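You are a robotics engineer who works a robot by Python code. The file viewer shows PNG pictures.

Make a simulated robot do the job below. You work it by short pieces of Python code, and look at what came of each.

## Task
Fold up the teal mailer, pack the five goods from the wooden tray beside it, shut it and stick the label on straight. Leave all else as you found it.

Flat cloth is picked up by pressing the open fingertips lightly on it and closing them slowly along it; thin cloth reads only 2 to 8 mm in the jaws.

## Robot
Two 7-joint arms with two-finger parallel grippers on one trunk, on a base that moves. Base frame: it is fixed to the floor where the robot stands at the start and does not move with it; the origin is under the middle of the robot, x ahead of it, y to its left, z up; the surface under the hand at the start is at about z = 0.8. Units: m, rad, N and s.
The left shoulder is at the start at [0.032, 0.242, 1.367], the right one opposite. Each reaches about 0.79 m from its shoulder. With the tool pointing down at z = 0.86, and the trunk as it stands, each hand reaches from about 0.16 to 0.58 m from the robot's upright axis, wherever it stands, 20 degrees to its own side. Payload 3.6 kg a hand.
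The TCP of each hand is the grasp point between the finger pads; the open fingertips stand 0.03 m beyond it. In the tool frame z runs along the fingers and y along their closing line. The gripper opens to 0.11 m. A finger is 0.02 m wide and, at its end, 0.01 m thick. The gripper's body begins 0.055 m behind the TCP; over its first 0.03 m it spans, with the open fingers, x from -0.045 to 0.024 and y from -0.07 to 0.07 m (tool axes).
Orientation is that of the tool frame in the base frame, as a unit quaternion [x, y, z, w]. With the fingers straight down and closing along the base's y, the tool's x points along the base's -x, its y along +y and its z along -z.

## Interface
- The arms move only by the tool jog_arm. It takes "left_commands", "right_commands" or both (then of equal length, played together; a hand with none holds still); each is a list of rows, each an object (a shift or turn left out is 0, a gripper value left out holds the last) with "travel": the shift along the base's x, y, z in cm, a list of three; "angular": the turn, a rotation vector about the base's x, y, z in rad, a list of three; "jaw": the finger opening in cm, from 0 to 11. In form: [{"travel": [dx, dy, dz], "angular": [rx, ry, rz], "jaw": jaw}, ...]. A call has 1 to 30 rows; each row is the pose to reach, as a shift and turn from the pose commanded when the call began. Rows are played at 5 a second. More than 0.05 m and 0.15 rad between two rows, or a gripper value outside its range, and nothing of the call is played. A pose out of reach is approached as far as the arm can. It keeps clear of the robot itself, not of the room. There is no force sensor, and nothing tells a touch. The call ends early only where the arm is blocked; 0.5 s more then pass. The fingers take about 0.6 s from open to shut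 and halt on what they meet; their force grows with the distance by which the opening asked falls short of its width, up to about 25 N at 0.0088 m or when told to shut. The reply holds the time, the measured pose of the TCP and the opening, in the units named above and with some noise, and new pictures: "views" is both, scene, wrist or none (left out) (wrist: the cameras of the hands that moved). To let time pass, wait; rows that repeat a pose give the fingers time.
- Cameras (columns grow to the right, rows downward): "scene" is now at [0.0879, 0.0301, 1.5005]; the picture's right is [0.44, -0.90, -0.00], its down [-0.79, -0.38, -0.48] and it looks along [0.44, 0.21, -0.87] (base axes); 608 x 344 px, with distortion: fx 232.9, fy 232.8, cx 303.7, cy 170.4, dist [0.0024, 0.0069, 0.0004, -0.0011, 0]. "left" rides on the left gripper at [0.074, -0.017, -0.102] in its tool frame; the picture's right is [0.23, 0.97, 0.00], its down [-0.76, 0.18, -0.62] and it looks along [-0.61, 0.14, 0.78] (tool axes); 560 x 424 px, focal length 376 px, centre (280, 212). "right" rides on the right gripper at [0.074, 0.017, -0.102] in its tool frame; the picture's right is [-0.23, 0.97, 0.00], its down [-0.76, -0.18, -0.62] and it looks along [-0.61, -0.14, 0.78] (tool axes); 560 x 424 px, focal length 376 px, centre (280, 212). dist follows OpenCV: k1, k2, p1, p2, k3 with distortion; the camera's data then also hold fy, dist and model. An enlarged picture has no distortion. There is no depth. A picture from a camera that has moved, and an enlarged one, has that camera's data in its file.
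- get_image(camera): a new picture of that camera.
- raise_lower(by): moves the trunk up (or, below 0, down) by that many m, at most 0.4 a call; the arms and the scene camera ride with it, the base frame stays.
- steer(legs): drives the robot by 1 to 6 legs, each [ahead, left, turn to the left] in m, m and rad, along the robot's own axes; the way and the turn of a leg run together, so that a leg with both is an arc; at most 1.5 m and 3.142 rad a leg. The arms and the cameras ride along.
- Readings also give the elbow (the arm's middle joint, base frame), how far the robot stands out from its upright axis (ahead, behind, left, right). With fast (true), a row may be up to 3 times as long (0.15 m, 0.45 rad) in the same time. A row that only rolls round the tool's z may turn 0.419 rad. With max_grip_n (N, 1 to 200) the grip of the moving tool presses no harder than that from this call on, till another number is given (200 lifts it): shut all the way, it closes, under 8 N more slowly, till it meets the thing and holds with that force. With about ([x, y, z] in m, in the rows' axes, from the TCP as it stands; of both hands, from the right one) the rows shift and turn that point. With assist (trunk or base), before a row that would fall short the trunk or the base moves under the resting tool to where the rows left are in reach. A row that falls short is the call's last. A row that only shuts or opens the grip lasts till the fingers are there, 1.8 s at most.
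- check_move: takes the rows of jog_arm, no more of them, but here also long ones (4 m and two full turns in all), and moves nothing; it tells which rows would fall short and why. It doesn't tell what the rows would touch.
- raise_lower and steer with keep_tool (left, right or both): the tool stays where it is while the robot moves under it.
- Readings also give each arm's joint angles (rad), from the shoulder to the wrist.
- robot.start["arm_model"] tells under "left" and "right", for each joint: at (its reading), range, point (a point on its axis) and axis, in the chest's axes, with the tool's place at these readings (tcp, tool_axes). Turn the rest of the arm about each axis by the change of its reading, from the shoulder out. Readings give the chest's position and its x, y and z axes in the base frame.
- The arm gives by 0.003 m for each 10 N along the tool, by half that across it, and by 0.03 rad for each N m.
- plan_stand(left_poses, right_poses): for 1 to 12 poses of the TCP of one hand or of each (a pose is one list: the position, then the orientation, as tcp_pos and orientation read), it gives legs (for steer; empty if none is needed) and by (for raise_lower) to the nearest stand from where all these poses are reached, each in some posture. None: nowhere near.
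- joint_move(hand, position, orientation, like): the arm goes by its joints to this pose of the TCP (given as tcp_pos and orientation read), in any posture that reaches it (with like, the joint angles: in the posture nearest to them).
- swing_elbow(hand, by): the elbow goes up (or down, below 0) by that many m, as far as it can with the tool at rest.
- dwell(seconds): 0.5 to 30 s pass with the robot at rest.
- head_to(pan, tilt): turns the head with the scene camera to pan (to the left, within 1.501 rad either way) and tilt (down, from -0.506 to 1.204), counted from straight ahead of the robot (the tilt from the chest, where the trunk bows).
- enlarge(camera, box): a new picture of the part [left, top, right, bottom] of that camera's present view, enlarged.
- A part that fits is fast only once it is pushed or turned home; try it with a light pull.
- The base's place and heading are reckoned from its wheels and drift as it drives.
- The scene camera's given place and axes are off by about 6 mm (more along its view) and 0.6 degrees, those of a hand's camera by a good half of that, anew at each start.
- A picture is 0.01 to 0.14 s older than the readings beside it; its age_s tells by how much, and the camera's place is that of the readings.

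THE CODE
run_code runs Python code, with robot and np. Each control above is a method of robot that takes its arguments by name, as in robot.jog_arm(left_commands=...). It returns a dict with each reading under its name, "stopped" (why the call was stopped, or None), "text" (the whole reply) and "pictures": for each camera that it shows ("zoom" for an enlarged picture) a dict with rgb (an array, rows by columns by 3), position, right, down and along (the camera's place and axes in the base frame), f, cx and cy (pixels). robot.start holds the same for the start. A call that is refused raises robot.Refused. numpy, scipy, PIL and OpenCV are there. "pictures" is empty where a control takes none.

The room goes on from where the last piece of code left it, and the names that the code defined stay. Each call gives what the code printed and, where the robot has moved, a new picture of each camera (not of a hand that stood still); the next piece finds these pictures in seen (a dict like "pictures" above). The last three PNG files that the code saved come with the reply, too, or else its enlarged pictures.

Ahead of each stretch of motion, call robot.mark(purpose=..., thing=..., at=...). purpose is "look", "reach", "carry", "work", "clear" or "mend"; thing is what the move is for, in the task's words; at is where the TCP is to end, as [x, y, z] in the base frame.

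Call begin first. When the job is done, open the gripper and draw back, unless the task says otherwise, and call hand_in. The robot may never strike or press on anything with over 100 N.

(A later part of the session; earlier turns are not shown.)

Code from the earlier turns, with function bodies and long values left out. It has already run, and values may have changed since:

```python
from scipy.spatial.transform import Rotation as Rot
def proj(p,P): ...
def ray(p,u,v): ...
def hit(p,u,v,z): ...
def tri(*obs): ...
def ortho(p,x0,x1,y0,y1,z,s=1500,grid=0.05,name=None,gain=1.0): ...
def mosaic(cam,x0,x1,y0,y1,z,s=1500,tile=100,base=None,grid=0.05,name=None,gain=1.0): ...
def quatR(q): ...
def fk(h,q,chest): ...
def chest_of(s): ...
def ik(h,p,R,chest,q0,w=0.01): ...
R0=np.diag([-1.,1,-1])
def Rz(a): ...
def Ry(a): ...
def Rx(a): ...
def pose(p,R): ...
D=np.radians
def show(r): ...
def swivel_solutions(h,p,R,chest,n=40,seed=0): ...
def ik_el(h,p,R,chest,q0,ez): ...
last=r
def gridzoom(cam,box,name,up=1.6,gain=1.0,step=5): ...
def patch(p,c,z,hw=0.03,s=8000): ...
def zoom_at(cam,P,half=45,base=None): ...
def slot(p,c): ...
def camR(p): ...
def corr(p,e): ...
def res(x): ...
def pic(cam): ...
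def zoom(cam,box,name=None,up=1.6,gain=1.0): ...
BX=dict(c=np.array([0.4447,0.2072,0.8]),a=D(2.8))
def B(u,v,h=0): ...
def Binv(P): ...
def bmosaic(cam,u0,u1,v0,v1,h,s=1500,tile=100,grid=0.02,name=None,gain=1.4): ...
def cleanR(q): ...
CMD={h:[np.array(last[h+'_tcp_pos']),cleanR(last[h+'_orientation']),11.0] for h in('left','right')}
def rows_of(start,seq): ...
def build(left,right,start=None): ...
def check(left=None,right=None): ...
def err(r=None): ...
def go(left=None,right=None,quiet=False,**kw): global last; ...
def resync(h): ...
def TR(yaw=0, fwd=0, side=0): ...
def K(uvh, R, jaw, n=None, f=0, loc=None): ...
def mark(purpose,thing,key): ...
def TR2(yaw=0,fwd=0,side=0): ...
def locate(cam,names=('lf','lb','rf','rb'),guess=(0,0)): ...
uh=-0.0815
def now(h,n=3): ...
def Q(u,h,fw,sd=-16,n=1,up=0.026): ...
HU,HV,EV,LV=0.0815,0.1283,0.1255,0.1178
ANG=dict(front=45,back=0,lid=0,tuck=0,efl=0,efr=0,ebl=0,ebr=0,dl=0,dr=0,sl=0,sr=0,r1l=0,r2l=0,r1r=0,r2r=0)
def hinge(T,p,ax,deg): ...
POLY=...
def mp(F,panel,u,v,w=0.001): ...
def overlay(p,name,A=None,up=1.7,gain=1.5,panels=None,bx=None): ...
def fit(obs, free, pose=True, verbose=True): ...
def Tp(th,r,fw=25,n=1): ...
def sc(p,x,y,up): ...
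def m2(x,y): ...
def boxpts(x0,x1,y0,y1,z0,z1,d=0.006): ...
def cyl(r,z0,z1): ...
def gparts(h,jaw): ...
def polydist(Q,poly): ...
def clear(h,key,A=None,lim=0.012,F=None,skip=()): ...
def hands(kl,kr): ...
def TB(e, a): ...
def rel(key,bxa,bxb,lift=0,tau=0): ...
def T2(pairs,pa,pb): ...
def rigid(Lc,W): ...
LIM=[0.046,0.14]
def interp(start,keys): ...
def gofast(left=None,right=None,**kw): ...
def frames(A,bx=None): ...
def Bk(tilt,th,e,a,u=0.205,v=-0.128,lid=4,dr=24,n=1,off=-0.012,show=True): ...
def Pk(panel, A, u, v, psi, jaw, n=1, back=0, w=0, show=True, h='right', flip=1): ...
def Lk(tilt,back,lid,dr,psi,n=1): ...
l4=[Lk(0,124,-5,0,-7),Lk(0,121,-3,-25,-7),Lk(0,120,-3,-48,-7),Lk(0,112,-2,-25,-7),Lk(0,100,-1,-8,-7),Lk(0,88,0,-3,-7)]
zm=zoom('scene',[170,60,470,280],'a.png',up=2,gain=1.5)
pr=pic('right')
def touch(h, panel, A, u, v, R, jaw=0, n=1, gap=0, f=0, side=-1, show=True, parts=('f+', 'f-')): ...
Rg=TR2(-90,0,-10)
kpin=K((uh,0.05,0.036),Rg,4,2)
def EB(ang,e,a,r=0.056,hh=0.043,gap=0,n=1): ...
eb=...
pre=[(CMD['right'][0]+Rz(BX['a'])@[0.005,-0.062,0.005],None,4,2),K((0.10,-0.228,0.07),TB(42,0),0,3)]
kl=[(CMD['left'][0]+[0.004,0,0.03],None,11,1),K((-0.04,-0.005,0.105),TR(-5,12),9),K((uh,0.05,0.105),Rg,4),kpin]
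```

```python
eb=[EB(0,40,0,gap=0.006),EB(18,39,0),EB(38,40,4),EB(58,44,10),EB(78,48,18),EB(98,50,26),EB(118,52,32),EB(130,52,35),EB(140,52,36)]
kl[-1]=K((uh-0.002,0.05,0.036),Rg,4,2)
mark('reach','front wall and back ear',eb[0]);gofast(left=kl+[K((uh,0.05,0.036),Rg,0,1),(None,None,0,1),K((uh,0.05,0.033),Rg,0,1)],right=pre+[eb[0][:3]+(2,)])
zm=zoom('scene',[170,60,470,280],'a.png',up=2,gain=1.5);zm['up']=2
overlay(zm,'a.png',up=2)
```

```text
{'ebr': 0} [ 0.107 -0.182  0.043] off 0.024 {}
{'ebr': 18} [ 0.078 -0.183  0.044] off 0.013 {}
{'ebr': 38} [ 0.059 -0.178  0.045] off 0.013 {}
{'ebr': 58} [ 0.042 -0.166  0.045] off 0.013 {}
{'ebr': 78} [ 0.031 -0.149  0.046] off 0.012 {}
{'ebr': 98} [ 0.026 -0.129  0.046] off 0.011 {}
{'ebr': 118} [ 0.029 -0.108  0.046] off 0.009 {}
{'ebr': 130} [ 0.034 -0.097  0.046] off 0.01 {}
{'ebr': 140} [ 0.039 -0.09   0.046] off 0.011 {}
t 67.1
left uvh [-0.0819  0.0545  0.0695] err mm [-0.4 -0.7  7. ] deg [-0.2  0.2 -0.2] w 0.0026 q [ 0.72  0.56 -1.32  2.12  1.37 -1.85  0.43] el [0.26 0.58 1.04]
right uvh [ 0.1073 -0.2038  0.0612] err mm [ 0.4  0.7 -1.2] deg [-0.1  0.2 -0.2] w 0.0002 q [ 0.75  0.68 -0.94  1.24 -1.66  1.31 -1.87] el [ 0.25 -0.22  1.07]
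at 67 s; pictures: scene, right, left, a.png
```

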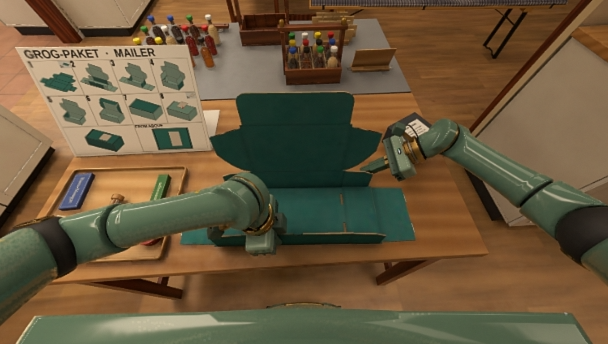

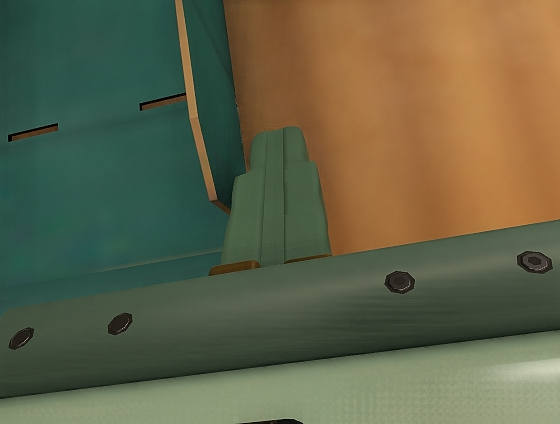

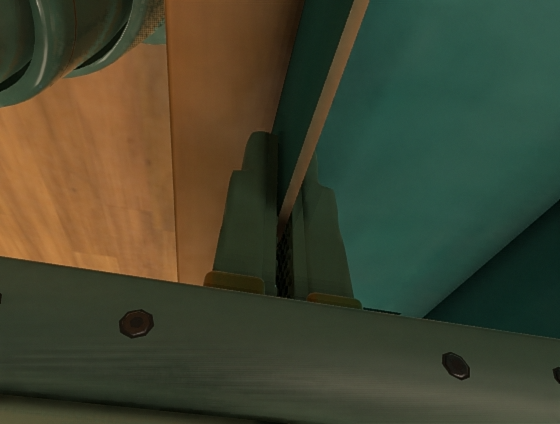

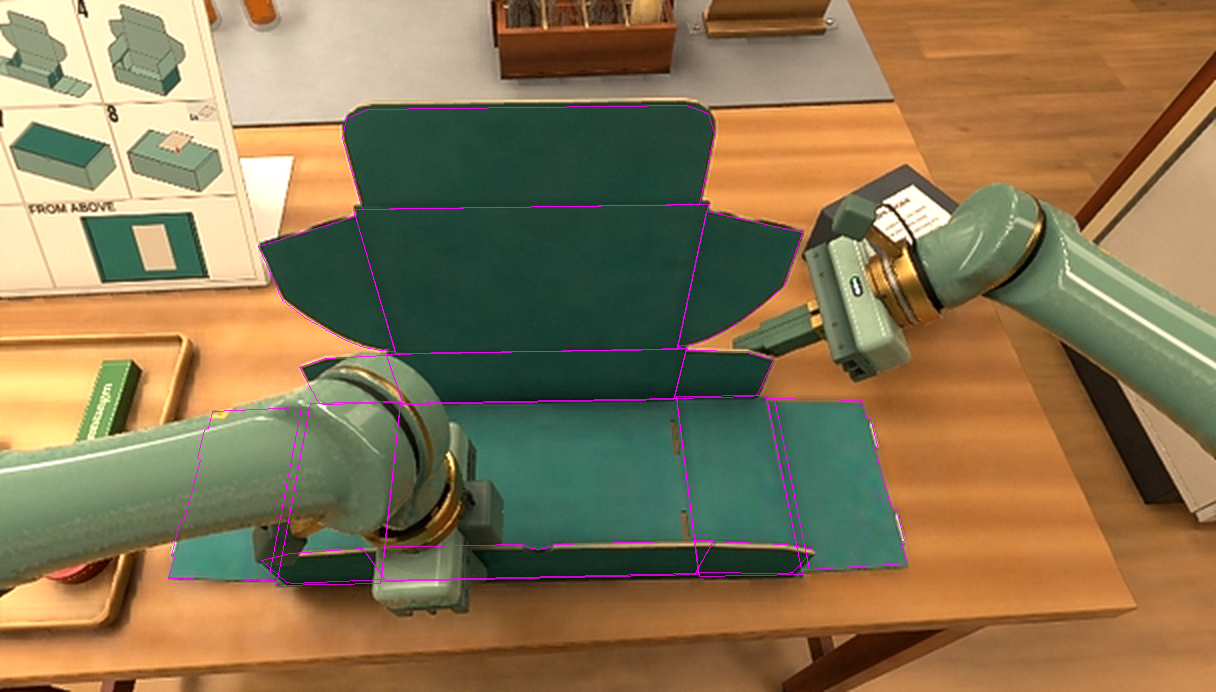

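```python
mark('work','fold in the right back ear',eb[-1]);go(right=eb[1:])
zm=zoom('scene',[270,130,410,250],'a.png',up=2,gain=1.8);zm['up']=2
pr=pic('right');pl=pic('left')
```

```text
t 69.8
left uvh [-0.0815  0.0568  0.0664] err mm [0.  1.6 3.9] deg [0.  0.1 0.1] w 0.0026 q [ 0.71  0.56 -1.32  2.12  1.36 -1.85  0.43] el [0.25 0.58 1.04]
right uvh [ 0.0284 -0.105   0.0693] err mm [ 0.5 -0.4  0.1] deg [ 0.2 -0.  -0.1] w 0.0002 q [ 0.43  0.65 -0.92  1.98 -2.79  1.14 -0.3 ] el [ 0.19 -0.22  1.02]
at 70 s; pictures: scene, right, left, a.png
```

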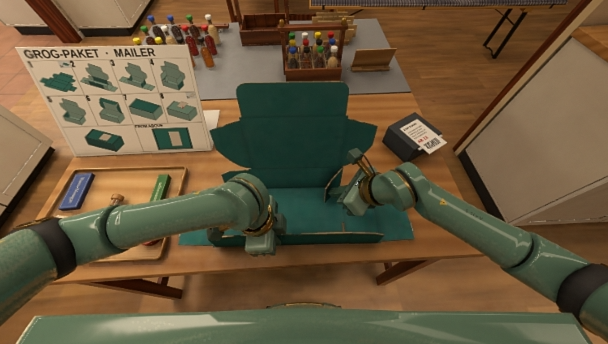

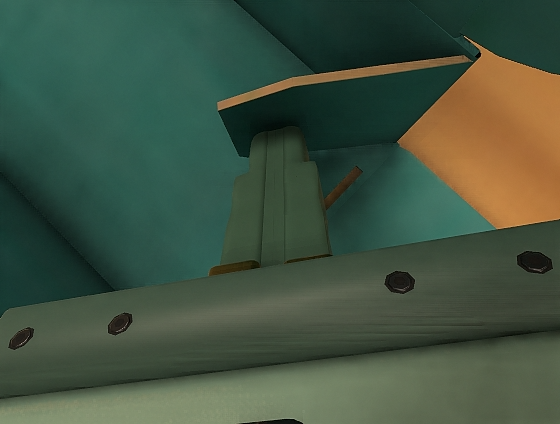

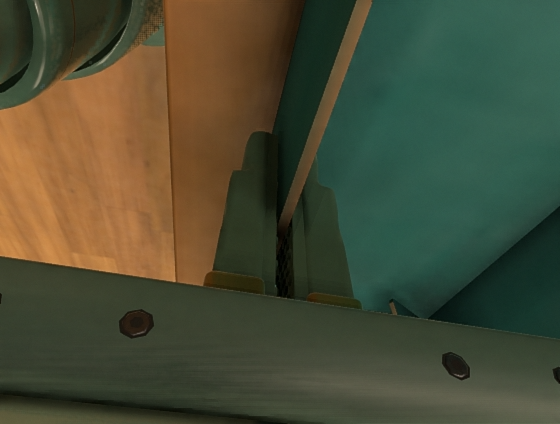

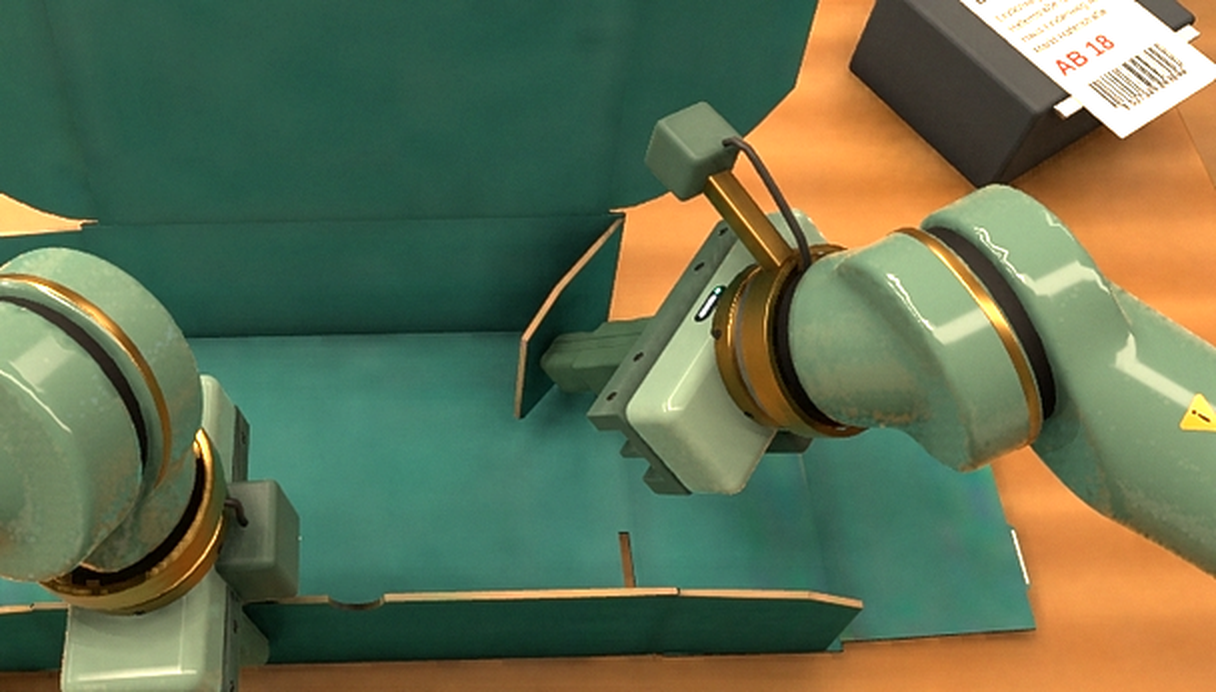

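```python
ANG.update(ebr=130,back=82)
fit([(zm,1035,629,'r2r',-0.076,-0.3),(zm,625,532,'base',-0.0268,-0.1219),(zm,300,599,'front',-0.1647,0.03),(zm,678,590,'front',-0.1647,-EV),(zm,521,338,'ebr',0.1465,-0.2027),(zm,551,290,'ebr',0.1587,-0.178),(zm,618,219,'ebr',0.1625,-EV),(zm,515,413,'ebr',0.088,-0.2027),(zm,96,223,'lid',0.165,LV),(pr,218,102,'ebr',0.1465,-0.2027),(pr,296,77,'ebr',0.1587,-0.178),(pr,466,57,'ebr',0.1625,-EV),(pr,360,168,'base',0.06,-0.1219)][:2]+[(zm,678,590,'front',-0.1647,-EV),(zm,521,338,'ebr',0.1465,-0.2027),(zm,551,290,'ebr',0.1587,-0.178),(zm,618,219,'ebr',0.1625,-EV),(zm,515,413,'ebr',0.088,-0.2027),(zm,96,223,'lid',0.165,LV),(pr,218,102,'ebr',0.1465,-0.2027),(pr,296,77,'ebr',0.1587,-0.178),(pr,466,57,'ebr',0.1625,-EV),(pr,360,168,'base',0.06,-0.1219)],['back','ebr'])
```

```text
c [0.4045 0.2169 0.8   ] a 0.76 {'back': 79.9, 'ebr': 131.5} res mm [0.4 1.  0.9 0.3 2.6 2.5 1.  1.1 1.1 2.3 0.7 1.6]
at 70 s; pictures: none, as the robot has not moved
```

```python
k1=(CMD['right'][0]+Rz(BX['a'])@[0.0043,0.0038,0],None,0,1)
mark('work','fold in the right back ear',k1);go(right=[k1],quiet=True)
ANG.update(back=88,ebr=92)
def EF(ang,e,a,r=0.056,hh=0.045,gap=0,n=1):return touch('right','efr',dict(efr=ang),-0.0815-hh,-EV-r,TB(e,a),gap=gap,n=n)
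ef=[EF(0,52,8,gap=0.006),EF(22,52,6),EF(45,53,4),EF(68,54,0),EF(90,55,-3),EF(110,55,-7),EF(126,55,-10),EF(138,55,-12)]
pre=[K((0.02,-0.125,0.05),TB(52,32),0,2),K((-0.01,-0.19,0.055),TB(52,22),0),K((-0.06,-0.228,0.05),TB(52,12),0),K((-0.108,-0.222,0.046),TB(52,8),0),ef[0]]
print([clear('right',k) for k in interp(CMD['right'],pre)][2:],[hands(CMD['left'],k) for k in ef])
check(right=pre+ef[1:])
mark('reach','right front ear',ef[0]);go(right=pre)
zm=zoom('scene',[270,130,410,250],'a.png',up=2,gain=1.8);zm['up']=2
```

```text
{'efr': 0} [-0.103 -0.181  0.046] off 0.022 {}
{'efr': 22} [-0.073 -0.182  0.046] off 0.014 {}
{'efr': 45} [-0.052 -0.175  0.046] off 0.014 {}
{'efr': 68} [-0.034 -0.158  0.046] off 0.012 {}
{'efr': 90} [-0.025 -0.135  0.046] off 0.01 {}
{'efr': 110} [-0.025 -0.117  0.046] off 0.011 {}
{'efr': 126} [-0.029 -0.103  0.046] off 0.013 {}
{'efr': 138} [-0.034 -0.093  0.046] off 0.014 {}
[{}, {}, {}, {}, {}, {}, {'f+:efr': 4}] [204, 205, 195, 177, 154, 137, 122, 112]
16 rows; every row is in reach
t 72.6
left uvh [-0.0812  0.0529  0.0664] err mm [0.3 1.5 3.9] deg [-0.4  0.1  0.3] w 0.0026 q [ 0.71  0.56 -1.32  2.12  1.36 -1.84  0.43] el [0.26 0.58 1.04]
right uvh [-0.1068 -0.1999  0.0705] err mm [-1.  -0.1  0.9] deg [-0.1  0.  -0. ] w 0.0002 q [ 0.25  1.15 -0.93  2.22 -2.2   0.86 -0.9 ] el [ 0.12 -0.32  1.12]
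at 73 s; pictures: scene, right, a.png
```

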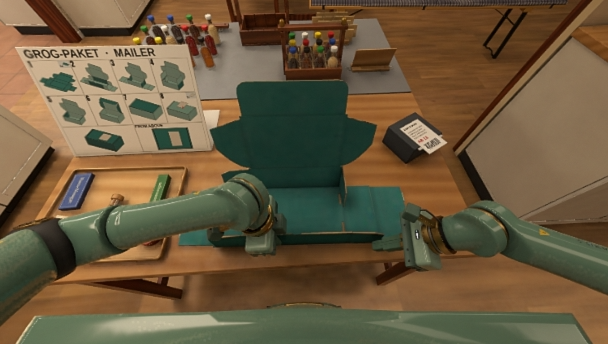

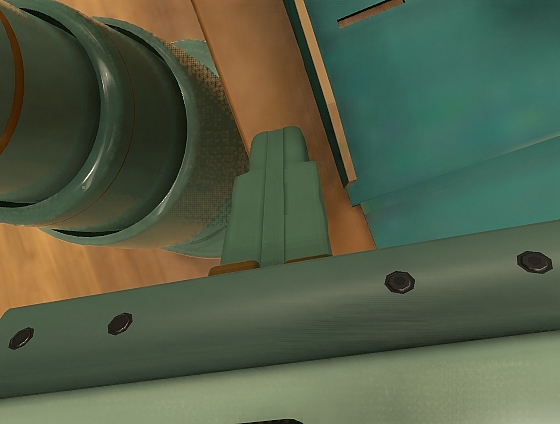

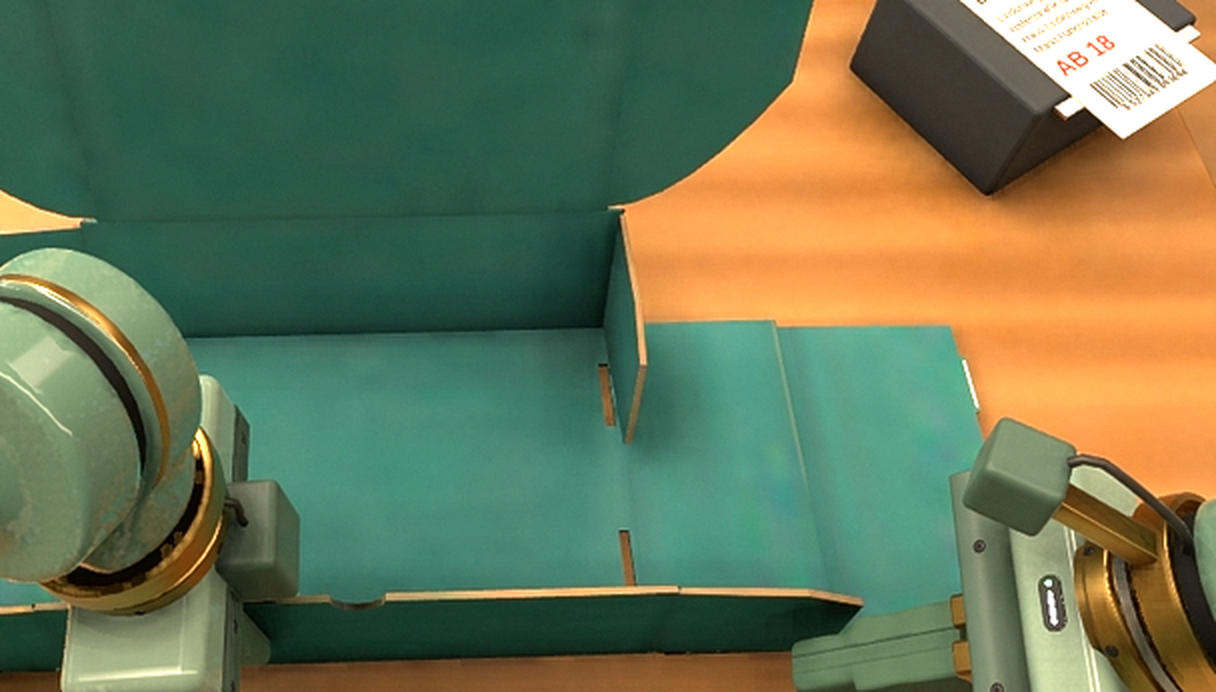

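```python
za=zoom('scene',[170,60,470,280],'a.png',up=2,gain=1.5);za['up']=2
fit([(zm,951,326,'r2r',0.076,-0.3),(zm,625,531,'base',-0.0268,-0.1219),(zm,603,365,'base',0.06,-0.1219),(zm,678,590,'front',-0.1647,-EV),(zm,642,366,'ebr',0.1465,-0.2027),(zm,637,297,'ebr',0.1587,-0.178),(zm,622,214,'ebr',0.1625,-EV),(zm,624,441,'ebr',0.088,-0.2027),(zm,96,223,'lid',0.165,LV),(zm,794,82,'dr',0.234,-0.191)],['back','ebr','lid'])
overlay(za,'a.png',up=2)
```

```text
c [0.4036 0.2164 0.8   ] a 1.08 {'back': 77.6, 'ebr': 90.8, 'lid': 0.8} res mm [0.9 0.3 0.4 1.2 1.6 1.9 0.8 1.3 1.  0.9]
at 73 s; pictures: a.png
```

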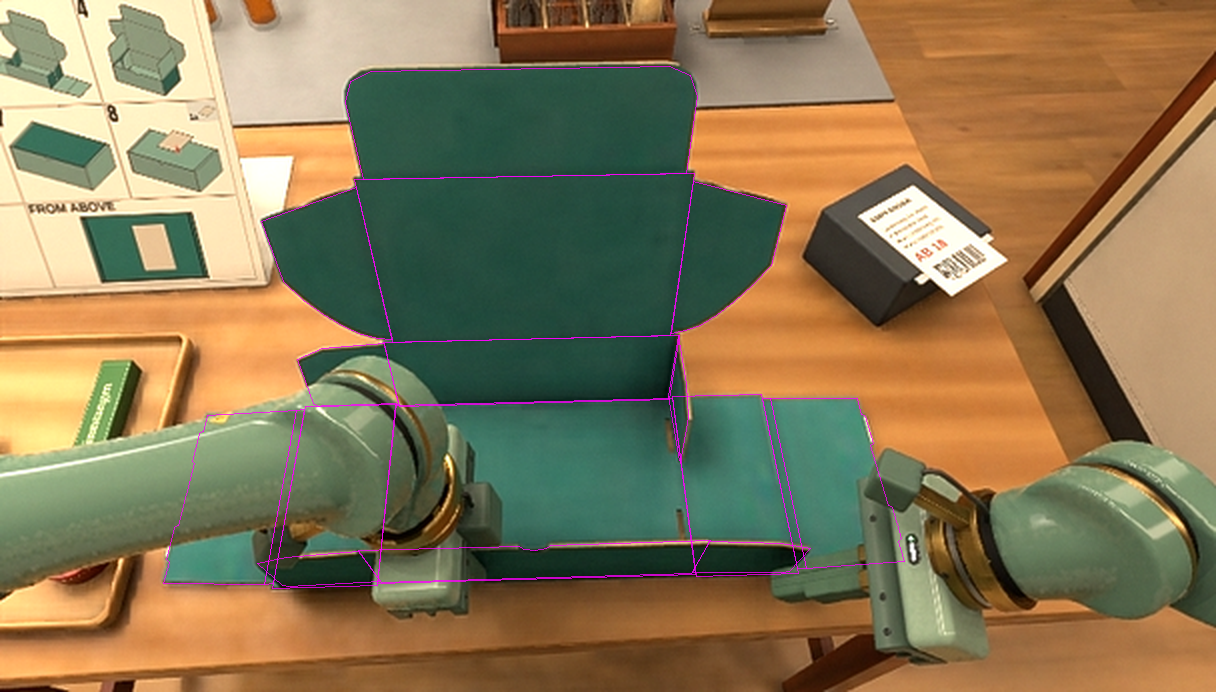

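```python
ef=[EF(22,52,6),EF(45,53,4),EF(68,54,0),EF(90,55,-3),EF(110,55,-7),EF(126,55,-10),EF(139,55,-12)]
mark('work','fold in the right front ear',ef[-1]);go(right=ef)
zm=zoom('scene',[270,130,410,250],'a.png',up=2,gain=1.8);zm['up']=2
pr=pic('right')
```

```text
{'efr': 22} [-0.073 -0.182  0.046] off 0.014 {}
{'efr': 45} [-0.052 -0.175  0.046] off 0.014 {}
{'efr': 68} [-0.034 -0.158  0.046] off 0.012 {}
{'efr': 90} [-0.026 -0.135  0.046] off 0.01 {}
{'efr': 110} [-0.025 -0.117  0.046] off 0.011 {}
{'efr': 126} [-0.029 -0.103  0.046] off 0.013 {}
{'efr': 139} [-0.035 -0.092  0.046] off 0.014 {}
t 74.3
left uvh [-0.0796  0.0519  0.0666] err mm [ 0.8 -0.4  4.1] deg [-0.2 -0.1  0.6] w 0.0026 q [ 0.71  0.56 -1.32  2.12  1.35 -1.84  0.44] el [0.25 0.58 1.04]
right uvh [-0.0313 -0.1097  0.0699] err mm [-0.4 -0.7 -0.7] deg [0.1 0.1 0.2] w 0.0002 q [ 0.69  0.74 -1.15  1.9  -2.19  1.29 -1.27] el [ 0.23 -0.23  1.06]
at 74 s; pictures: scene, right, a.png
```

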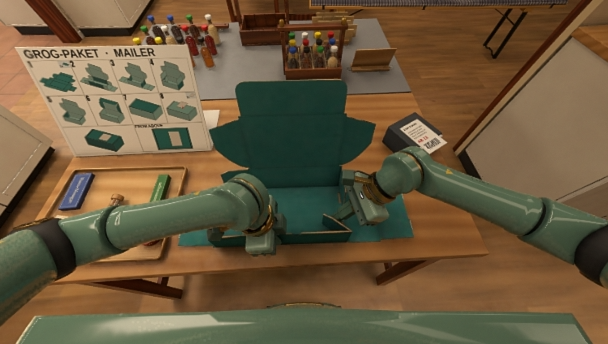

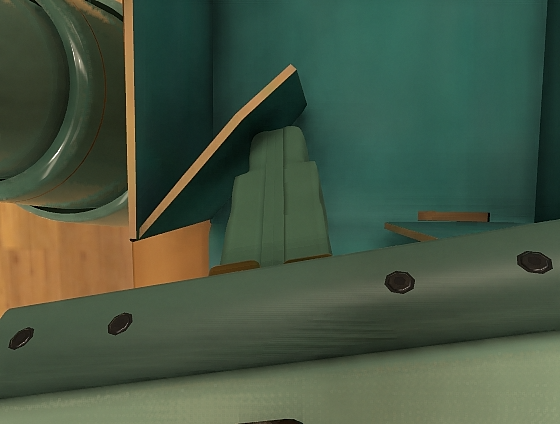

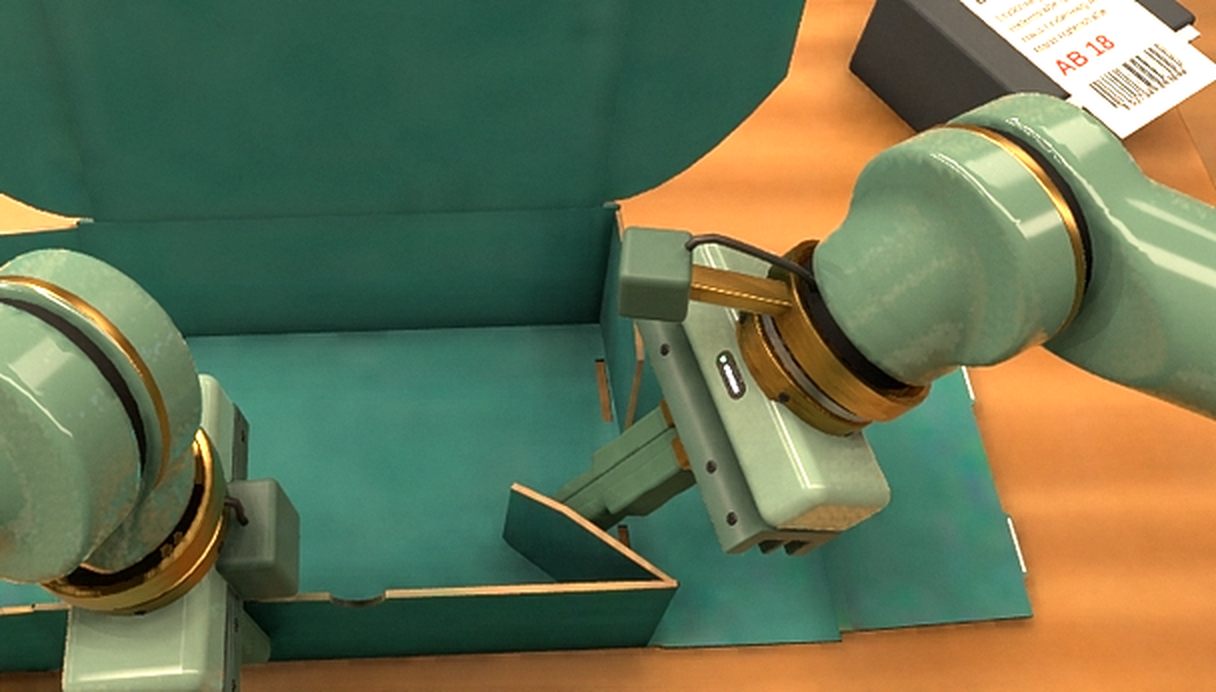

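```python
ANG.update(efr=135)
fit([(zm,1033,615,'r2r',-0.076,-0.3),(zm,839,640,'sr',-0.083,-0.212),(zm,599,359,'base',0.06,-0.1219),(zm,512,488,'efr',-0.1465,-0.2027),(zm,564,510,'efr',-0.1587,-0.178),(zm,668,583,'front',-0.1647,-EV),(zm,385,592,'front',-0.1647,-0.011),(pr,290,66,'efr',-0.1465,-0.2027),(pr,231,119,'efr',-0.1587,-0.178),(pr,136,232,'front',-0.1647,-EV),(zm,93,222,'lid',0.165,LV),(zm,606,204,'lid',0.165,-LV)],['efr','front','back'])
```

```text
c [0.4063 0.218  0.8   ] a 1.4 {'efr': 139.1, 'front': 89.5, 'back': 78.3} res mm [1.4 0.3 0.1 0.8 0.4 3.2 0.5 0.3 1.9 2.1 0.7 1.8]
at 74 s; pictures: none, as the robot has not moved
```

```python
ANG.update(efr=93,roll=0)
kA0=(CMD['left'][0].copy(),CMD['left'][1].copy(),0)
def rollkey(k,deg,vp,dz=0,n=1):
    Rr=Rot.from_rotvec(Rz(BX['a'])@[D(deg),0,0]).as_matrix();pv_=B(0,vp,0)
    return (pv_+Rr@(k[0]+[0,0,dz]-pv_),Rr@k[1],k[2],n)
kAr=rollkey(kA0,-10,HV,0.004,3)
US=-0.01
Rs=TR(0,0,50)
pre=[K((-0.022,-0.15,0.055),TB(55,-6),0,2),K((-0.015,-0.22,0.115),TR(-45,0,42),0),K((US,-0.335,0.085),Rs,0)]
n=len(interp(CMD['right'],pre))
check(left=[(None,None,0,n-3),kAr],right=pre+[K((US,-0.322,0.048),Rs,0),K((US,-0.273,0.013),Rs,0)])
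LIM[:]=[0.06,0.26];n=len(interp(CMD['right'],pre));LIM[:]=[0.046,0.14]
mark('reach','right side flap',pre[-1]);gofast(left=[(None,None,0,n-2),kAr],right=pre)
zm=zoom('scene',[270,130,450,260],'a.png',up=2,gain=1.8);zm['up']=2
pr=pic('right')
```

```text
17 rows; right hand would fall short: row 12, 13, 14, 15, 16, 17 (row 12: joint 7 at its end (1 is at the shoulder); short by 0.015 m and 0.105 rad; another posture of the arm reaches the last pose; with assist the robot looks for a place from which the rows are in reach)
!! time: 76.4
left_tcp_pos: [0.3225, 0.2718, 0.8684]
left_orientation: [0.697, 0.709, -0.077, 0.077]
left_gripper_width: 0.0026
left_joint angles: [0.695, 0.595, -1.293, 2.138, 1.344, -1.785, 0.38]
left_elbow: [0.2469, 0.5915, 1.0417]
right_tcp_pos: [0.4009, -0.087, 0.9175]
right_orientation: [0.157, 0.906, 0.386, -0.068]
right_gripper_width: 0.0002
right_joint angles: [0.358, 1.15, -0.646, 1.775, -1.585, 1.285, -3.012]
right_elbow: [0.1406, -0.3213, 1.1297]
right hand out of reach, approached as far as the arm can: row 8 (row 8: joint 7 at its end (1 is at the shoulder); short by 0.025 m and 0.175 rad)
left joints allow a turn about the tool's z of: [3.491, -2.967]
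right joints allow a turn about the tool's z of: [5.934, 0.0]
trunk travel left (down, up): [-0.376, 0.387]
robot x, y, heading: [0.0296, 0.2005, -0.005]
stands out: [0.421, 0.305, 0.46, 0.593]
chest position: [0.0643, 0.1998, 1.2625]
chest axes: [[0.9961, -0.0054, -0.0886], [0.0054, 1.0, 0.0003], [0.0886, -0.0008, 0.9961]]
head pan, tilt: [0.0, 0.998]
left uvh [-0.0825  0.0558  0.0684] err mm [  0.3  -8.2 -10.5] deg [7.5 0.3 0.4] w 0.0026 q [ 0.7   0.6  -1.29  2.14  1.34 -1.78  0.38] el [0.25 0.59 1.04]
right uvh [-0.0129 -0.3048  0.1175] err mm [-2.9 53.2 13.2] deg [ -4.   14.7 -14.5] w 0.0002 q [ 0.36  1.15 -0.65  1.78 -1.58  1.28 -3.01] el [ 0.14 -0.32  1.13]
Traceback (most recent call last):
  File "code77", line 14, in <module>
    mark('reach','right side flap',pre[-1]);gofast(left=[(None,None,0,n-2),kAr],right=pre)
                                            ~~~~~~^^^^^^^^^^^^^^^^^^^^^^^^^^^^^^^^^^^^^^^^
  File "code48", line 17, in gofast
    try:return go(left,right,fast=True,**kw)
               ~~^^^^^^^^^^^^^^^^^^^^^^^^^^^
  File "code19", line 44, in go
    print('!!',r['text']);err();raise RuntimeError('move fell short')
                                ^^^^^^^^^^^^^^^^^^^^^^^^^^^^^^^^^^^^^
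RuntimeError: move fell short
at 76 s; pictures: scene, right, left
```

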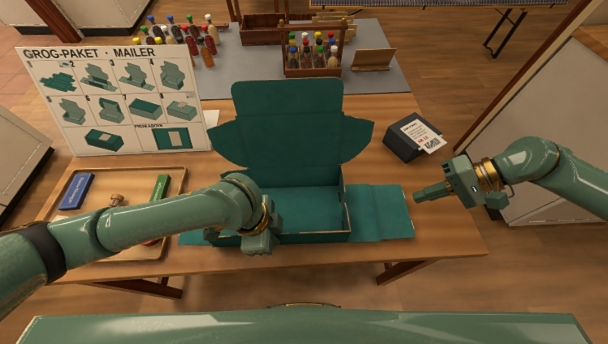

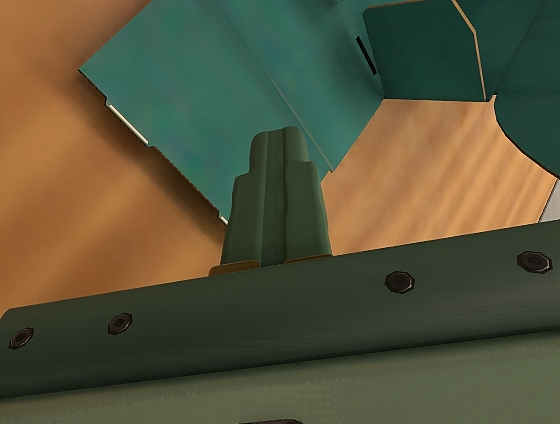

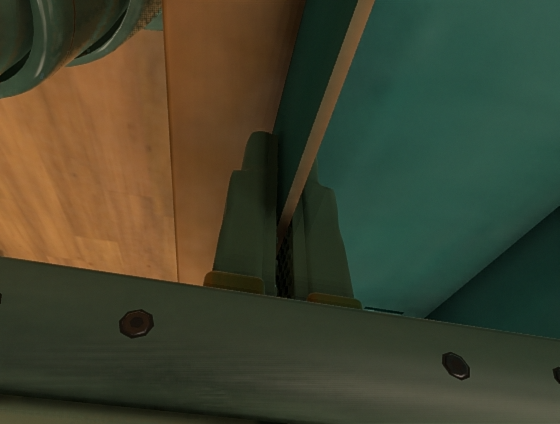

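```python
CMD['left']=list(interp(list(kA0),[kAr])[0]);resync('right')
ch=chest_of(last);q0=np.array(last['right_joint angles'])
kT=K((US,-0.345,0.10),Rs,0)
def ik_near(h,k,q0,w=0.01):
    q,e,er=ik(h,k[0],k[1],chest_of(last),np.array(q0,float),w);return q,e,er
for g in([0.5,1.1,-0.8,1.7,1.0,-1.2,0.3],[0.8,1.2,-1.2,1.7,1.8,-1.0,0.8]):
    qT,e,er=ik_near('right',kT,g);print(qT.round(2),e,er,fk('right',qT,ch)[2][3].round(2))
    for s in np.linspace(0,1,9):
        p,R,pts=fk('right',q0+(qT-q0)*s,ch);print(Binv(p+R@[0,0,.03]).round(3),R[:,2].round(2),clear('right',(p,R,0),lim=0.025))
```

```text
[ 0.32  1.17 -0.56  1.56  2.52 -1.49  0.32] 5.1529910443243244e-06 0.00021515770039142918 [ 0.14 -0.32  1.13]
[-0.011 -0.283  0.097] [-0.    0.72 -0.69] {}
[ 0.055 -0.261  0.158] [ 0.29  0.87 -0.41] {}
[ 0.125 -0.292  0.205] [ 0.61  0.77 -0.19] {}
[ 0.177 -0.359  0.211] [ 0.84  0.51 -0.16] {}
[ 0.192 -0.427  0.173] [ 0.91  0.25 -0.32] {}
[ 0.165 -0.461  0.112] [ 0.79  0.13 -0.6 ] {}
[ 0.109 -0.447  0.064] [ 0.53  0.23 -0.81] {}
[ 0.045 -0.398  0.057] [ 0.24  0.49 -0.84] {}
[-0.01  -0.345  0.1  ] [-0.02  0.77 -0.64] {}
[ 0.63  1.28 -1.01  1.56  2.64 -1.33  0.16] 4.651026092177602e-06 0.00020920069868675682 [ 0.15 -0.33  1.17]
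[-0.011 -0.283  0.097] [-0.    0.72 -0.69] {}
[ 0.047 -0.257  0.156] [ 0.25  0.88 -0.41] {}
[ 0.115 -0.281  0.2  ] [ 0.55  0.81 -0.21] {}
[ 0.168 -0.341  0.204] [ 0.79  0.58 -0.18] {}
[ 0.186 -0.405  0.166] [ 0.88  0.33 -0.35] {}
[ 0.161 -0.442  0.108] [ 0.77  0.2  -0.61] {'f+:disp': 29, 'f-:disp': 35}
[ 0.105 -0.436  0.062] [ 0.51  0.27 -0.82] {}
[ 0.041 -0.395  0.056] [ 0.21  0.5  -0.84] {}
[-0.01  -0.345  0.1  ] [-0.02  0.77 -0.64] {}
at 76 s; pictures: none, as the robot has not moved
```

```python
def TS(side,sw=0,yaw=0):return Rz(BX['a'])@Rx(D(side))@Ry(D(-sw))@Rz(D(yaw))@R0
for sw in(0,15,25,35):
    for side,v_,h_ in((50,-0.335,0.07),(50,-0.273,0.013),(40,-0.23,0.13),(25,-0.08,0.09),(0,-0.125,0.03)):
        k=K((US,v_,h_),TS(side,sw),0);o=[]
        for ez in(1.08,1.16,1.22):
            q,e,el=ik_el('right',k[0],k[1],ch,np.array([0.6,1.1,-1.0,1.7,-1.9,1.1,-2.7]),ez);o.append((q[[4,5,6]].round(2).tolist(),round(el[2],2)))
        print(sw,side,o)
```

```text
0 50 [([-1.78, 1.66, -3.72], np.float64(1.08)), ([-1.2, 1.25, -3.76], np.float64(1.16)), ([-0.67, 1.04, -3.98], np.float64(1.22))]
0 50 [([-1.55, 1.28, -3.62], np.float64(1.08)), ([-0.81, 0.89, -3.82], np.float64(1.16)), ([0.09, 0.82, -4.41], np.float64(1.22))]
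0 40 [([-2.05, 1.59, -3.1], np.float64(1.08)), ([-1.68, 1.17, -2.99], np.float64(1.16)), ([-1.39, 0.88, -3.0], np.float64(1.22))]
0 25 [([-2.45, 1.5, -2.43], np.float64(1.08)), ([-2.19, 1.11, -2.15], np.float64(1.16)), ([-2.03, 0.82, -1.97], np.float64(1.22))]
0 0 [([-2.8, 1.85, -2.45], np.float64(1.08)), ([-2.43, 1.45, -2.1], np.float64(1.16)), ([-2.19, 1.14, -1.88], np.float64(1.22))]
15 50 [([-1.65, 1.29, -3.59], np.float64(1.08)), ([-1.09, 0.89, -3.68], np.float64(1.16)), ([-0.47, 0.7, -4.03], np.float64(1.22))]
15 50 [([-1.48, 0.91, -3.51], np.float64(1.08)), ([-0.58, 0.52, -3.9], np.float64(1.16)), ([0.61, 0.61, -4.86], np.float64(1.22))]
15 40 [([-2.13, 1.26, -2.9], np.float64(1.08)), ([-1.89, 0.85, -2.7], np.float64(1.16)), ([-1.71, 0.55, -2.6], np.float64(1.22))]
15 25 [([-2.8, 1.38, -2.13], np.float64(1.08)), ([-2.7, 1.08, -1.72], np.float64(1.16)), ([-2.7, 0.88, -1.39], np.float64(1.22))]
15 0 [([-3.09, 1.78, -2.23], np.float64(1.08)), ([-2.82, 1.47, -1.81], np.float64(1.16)), ([-2.67, 1.22, -1.5], np.float64(1.22))]
25 50 [([-1.58, 1.04, -3.53], np.float64(1.08)), ([-0.96, 0.64, -3.7], np.float64(1.16)), ([-0.13, 0.49, -4.29], np.float64(1.22))]
25 50 [([-1.41, 0.65, -3.47], np.float64(1.08)), ([-0.04, 0.3, -4.37], np.float64(1.16)), ([1.14, 0.74, -5.43], np.float64(1.22))]
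25 40 [([-2.26, 1.04, -2.74], np.float64(1.08)), ([-2.18, 0.65, -2.4], np.float64(1.16)), ([-2.29, 0.38, -2.01], np.float64(1.22))]
25 25 [([-3.11, 1.36, -1.91], np.float64(1.08)), ([-3.09, 1.18, -1.46], np.float64(1.16)), ([-3.13, 1.06, -1.1], np.float64(1.22))]
25 0 [([-3.32, 1.77, -2.09], np.float64(1.08)), ([-3.1, 1.55, -1.63], np.float64(1.16)), ([-2.97, 1.35, -1.27], np.float64(1.22))]
35 50 [([-1.5, 0.78, -3.51], np.float64(1.08)), ([-0.67, 0.39, -3.91], np.float64(1.16)), ([-2.35, -0.41, -1.64], np.float64(1.22))]
35 50 [([-1.25, 0.37, -3.53], np.float64(1.08)), ([-1.9, -0.37, -2.17], np.float64(1.16)), ([-1.03, -1.19, -2.05], np.float64(1.21))]
35 40 [([-2.47, 0.83, -2.53], np.float64(1.08)), ([-2.71, 0.52, -1.91], np.float64(1.16)), ([-3.26, 0.42, -1.15], np.float64(1.22))]
35 25 [([-3.45, 1.41, -1.71], np.float64(1.08)), ([-3.46, 1.37, -1.26], np.float64(1.16)), ([-3.47, 1.35, -0.91], np.float64(1.22))]
35 0 [([-3.58, 1.8, -1.95], np.float64(1.08)), ([-3.37, 1.69, -1.47], np.float64(1.16)), ([-3.22, 1.53, -1.06], np.float64(1.22))]
at 76 s; pictures: none, as the robot has not moved
```

```python
_go=go
def go(left=None,right=None,**kw):
    S,n=build(left,right);idx=list(range(n)) if n<=30 else sorted(set(np.linspace(0,n-1,30).round().astype(int)))
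    r=robot.check_move(**{h+'_commands':rows_of(CMD[h],[S[h][i] for i in idx]) for h in S})
    if 'every row is in reach' not in r['text']:raise RuntimeError('not moved: '+r['text'])
    return _go(left,right,**kw)
Rs=TR(-60,0,52)
pre=[K((US,-0.335,0.088),Rs,0,3)]
mark('reach','right side flap',pre[-1]);go(left=[kAr[:3]+(3,)],right=pre)
zm=zoom('scene',[270,130,450,260],'a.png',up=2,gain=1.8);zm['up']=2
pr=pic('right')
```

```text
t 77.9
left uvh [-0.0823  0.0644  0.0793] err mm [0.5 0.4 0.4] deg [0.7 0.  0.2] w 0.0026 q [ 0.65  0.69 -1.23  2.19  1.32 -1.62  0.24] el [0.23 0.61 1.05]
right uvh [-0.0065 -0.3573  0.1093] err mm [3.5 1.4 2.8] deg [ 0.2  0.2 -0.3] w 0.0002 q [ 0.37  1.15 -0.65  1.53 -1.43  1.45 -2.66] el [ 0.14 -0.32  1.13]
at 78 s; pictures: scene, right, left, a.png
```

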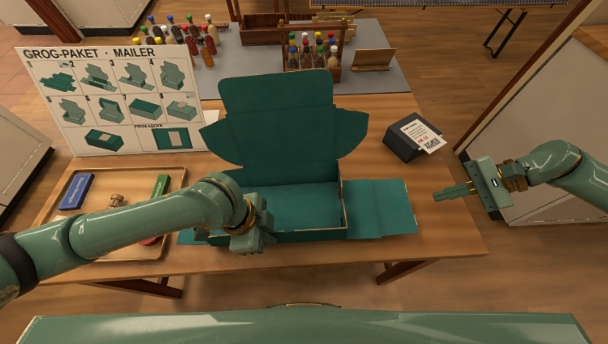

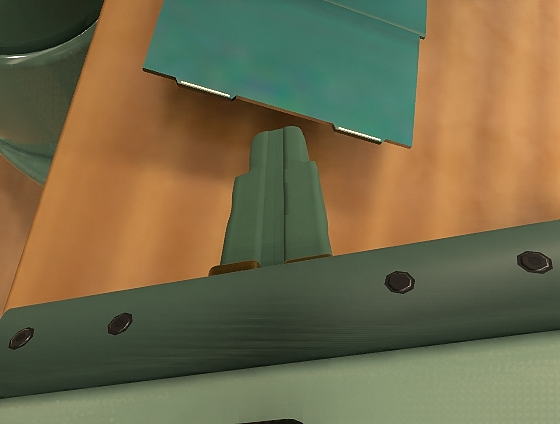

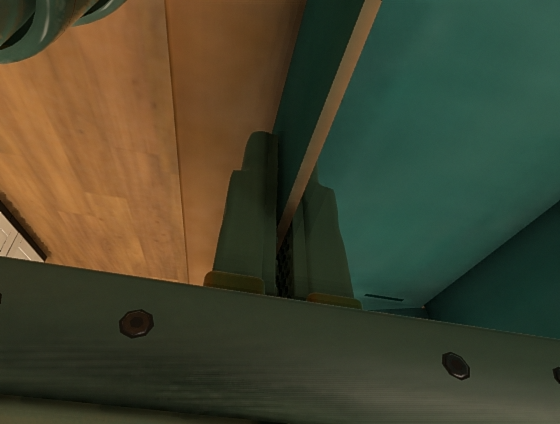

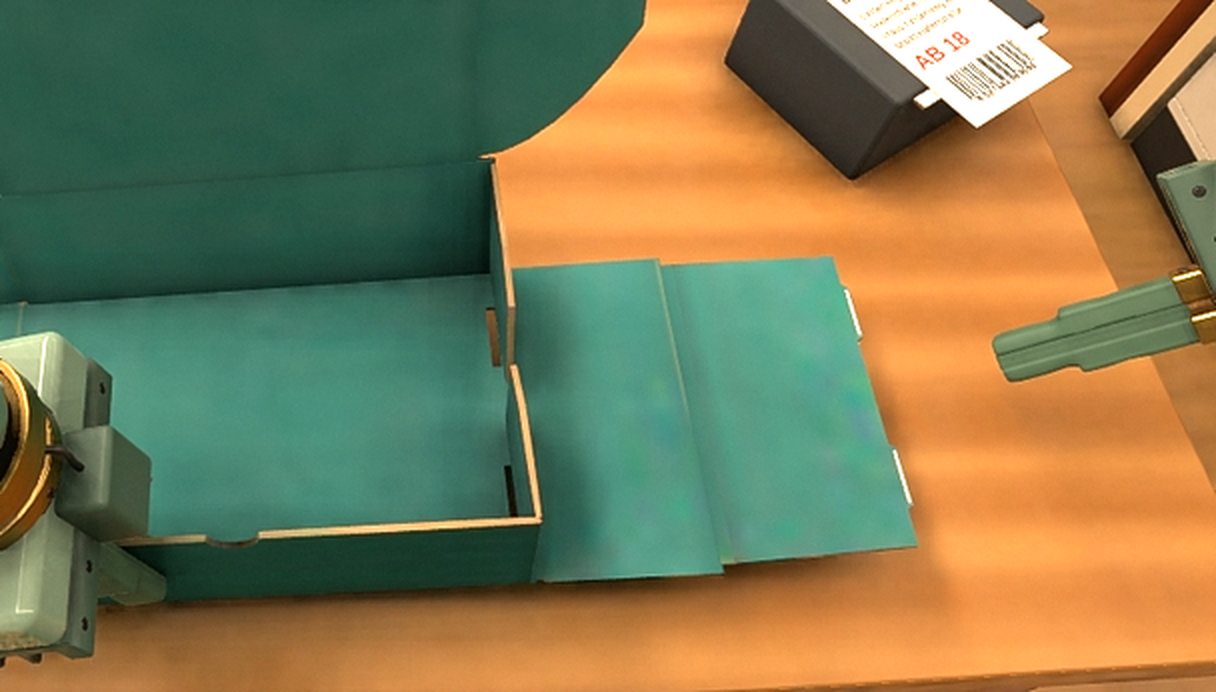

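```python
X=T2([((916,545),(143,67)),((833,258),(411,145)),((658,261),(425,37))],zm,pr)
ANG.update(roll=-5,tilt=0)
fit([(zm,916,545,'r2r',-0.076,-0.3),(pr,143,67,'r2r',-0.076,-0.3),(zm,833,258,'r2r',0.076,-0.3),(pr,411,145,'r2r',0.076,-0.3),(zm,658,261,'sr',0.083,-0.212),(pr,425,37,'sr',0.083,-0.212),(zm,722,572,'sr',-0.083,-0.212),(zm,490,309,'base',0.06,-0.1219),(zm,507,466,'base',-0.0268,-0.1219),(zm,537,518,'front',-0.1647,-EV),(zm,258,532,'front',-0.1647,-0.011),(zm,511,366,'efr',-0.1465,-0.2027),(zm,508,307,'ebr',0.1465,-0.2027),(zm,491,162,'ebr',0.1625,-EV),(zm,644,24,'dr',0.234,-0.191)],['roll','tilt','sr','r1r','front','back','efr','ebr','lid'])
now('right',1);overlay(zm,'a.png',up=2,gain=1.8)
```

```text
[-0.0791 -0.291   0.0494] [array([-0., -0.]), array([-0.1,  0. ])]
[ 0.0717 -0.293   0.0509] [array([-0. , -0.8]), array([-1.5, -0. ])]
[ 0.0803 -0.2064  0.0396] [array([-0.1, -1.3]), array([-2.1,  0.1])]
c [0.4078 0.2228 0.8   ] a 0.48 {'roll': -5.8, 'tilt': 0.7, 'sr': 0.8, 'r1r': 0.9, 'front': 90.6, 'back': 78.0, 'efr': 90.5, 'ebr': 90.2, 'lid': -1.9} res mm [0.6 0.7 1.4 0.8 1.8 1.  1.1 0.4 0.3 0.1 0.2 0.6 0.3 0.5 1.6]
right now [-0.0016 -0.3629  0.1097] err [4.2 0.6 3.3] [ 0.06  0.07 -0.28] sd [0. 0. 0.]
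at 78 s; pictures: a.png
```

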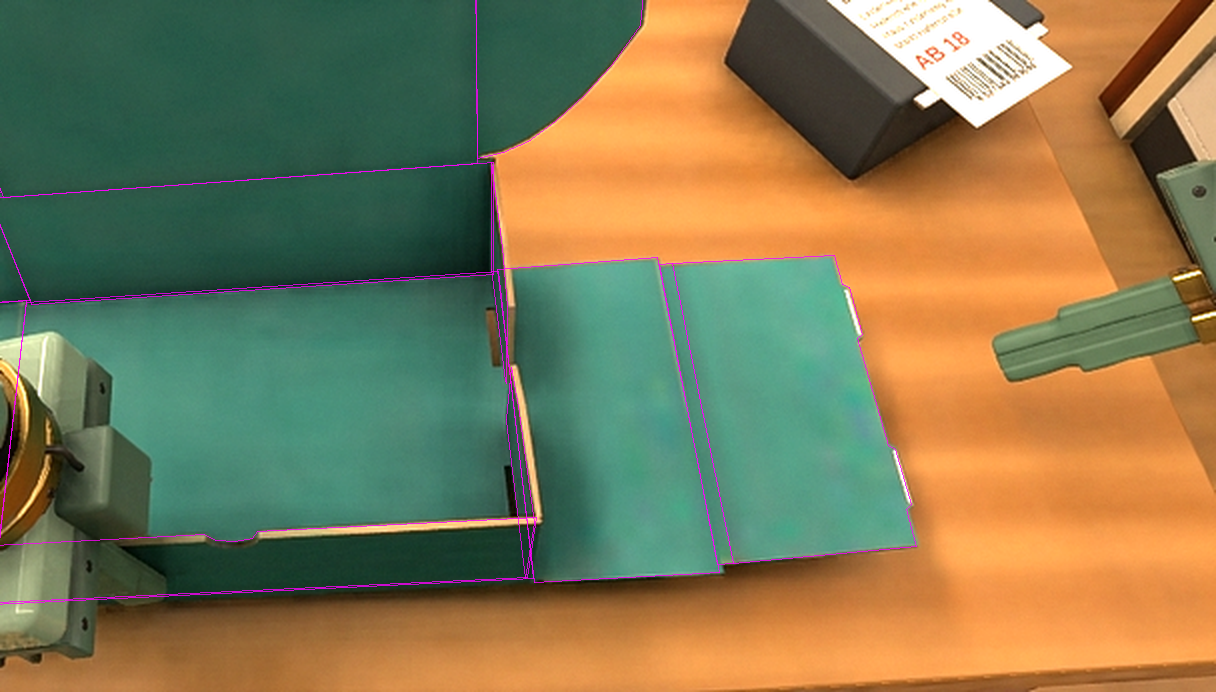

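```python
CMD['right'][0]=CMD['right'][0]+Rz(BX['a'])@[0.004,0.001,0.003]
e0=Binv(mp(frames(ANG),'r2r',US,-0.3));print(e0)
ins=[K((US,e0[1]-0.022,0.046),Rs,0,2),K((US,e0[1]+0.022,0.016),Rs,0,3)]
print([clear('right',k) for k in interp(CMD['right'],ins)])
ANG.update(roll=0,tilt=0,sr=0,r1r=0)
def SR(s,phi,side,yaw,c=0.048,jaw=0,n=1,f=0,gap=0,parts=('f+','f-')):
    return touch('right','r2r',dict(sr=s,r1r=phi*0.53,r2r=phi*0.47),US,-0.219-c,TR(yaw,0,side),jaw=jaw,n=n,f=f,gap=gap,parts=parts)
up1=[SR(16,8,52,-60,0.054),SR(23,18,50,-56,0.05),SR(33,28,47,-48),SR(45,37,43,-38),SR(57,40,38,-27),SR(70,40,33,-16)]
up2=[SR(80,40,28,-7),SR(88,42,25,0)]
kAd=rollkey(kA0,-3.5,HV,-0.0035,3)
print([hands(kAd,k) for k in up1+up2])
check(right=ins+up1+up2)
```

```text
[-0.01055905 -0.29723699  0.04994612]
[{}, {}, {'f+:r2r': 0, 'f-:r2r': 5}, {'f+:r2r': 0, 'f-:r2r': 4}, {'f+:r2r': -1, 'f-:r2r': 3}]
{'sr': 16, 'r1r': 4.24, 'r2r': 3.76} [-0.01  -0.275  0.026] off 0.024 {}
{'sr': 23, 'r1r': 9.540000000000001, 'r2r': 8.459999999999999} [-0.01  -0.261  0.057] off 0.018 {}
{'sr': 33, 'r1r': 14.84, 'r2r': 13.16} [-0.01  -0.239  0.087] off 0.014 {}
{'sr': 45, 'r1r': 19.61, 'r2r': 17.39} [-0.01  -0.21   0.112] off 0.012 {}
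{'sr': 57, 'r1r': 21.200000000000003, 'r2r': 18.799999999999997} [-0.01  -0.18   0.127] off 0.011 {}
{'sr': 70, 'r1r': 21.200000000000003, 'r2r': 18.799999999999997} [-0.01  -0.148  0.135] off 0.008 {}
{'sr': 80, 'r1r': 21.200000000000003, 'r2r': 18.799999999999997} [-0.01  -0.123  0.135] off 0.007 {}
{'sr': 88, 'r1r': 22.26, 'r2r': 19.74} [-0.01  -0.102  0.131] off 0.005 {}
[306, 287, 259, 227, 196, 166, 142, 119]
18 rows; every row is in reach
at 78 s; pictures: scene
```

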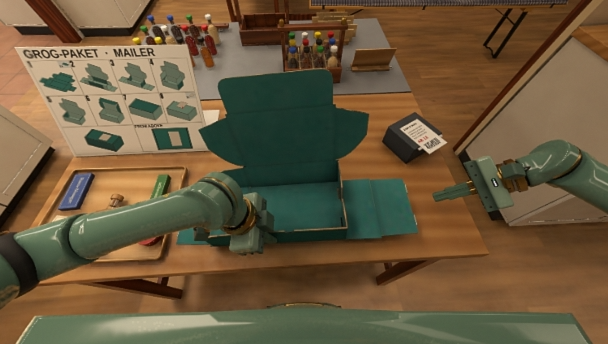

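```python
ins=[K((US,e0[1]-0.018,0.036),Rs,0,2),K((US,e0[1]+0.022,0.0155),Rs,0,3)]
mark('reach','right side flap',ins[-1]);go(left=[(None,None,0,5),kAd],right=ins+[K((US,e0[1]+0.021,0.019),Rs,0,3)])
zm=zoom('scene',[270,130,450,260],'a.png',up=2,gain=1.8);zm['up']=2
pr=pic('right')
```

```text
t 79.9
left uvh [-0.0841  0.0507  0.0668] err mm [1.1 1.8 2.8] deg [-0.9 -0.   0.1] w 0.0029 q [ 0.68  0.61 -1.28  2.14  1.32 -1.73  0.33] el [0.24 0.6  1.04]
right uvh [-0.0117 -0.3005  0.0373] err mm [-2.1 -0.6 -0.2] deg [-0.1 -0.  -0. ] w 0.0002 q [ 0.34  0.97 -0.72  1.49 -1.52  1.29 -2.6 ] el [ 0.15 -0.29  1.08]
at 80 s; pictures: scene, right, left, a.png
```

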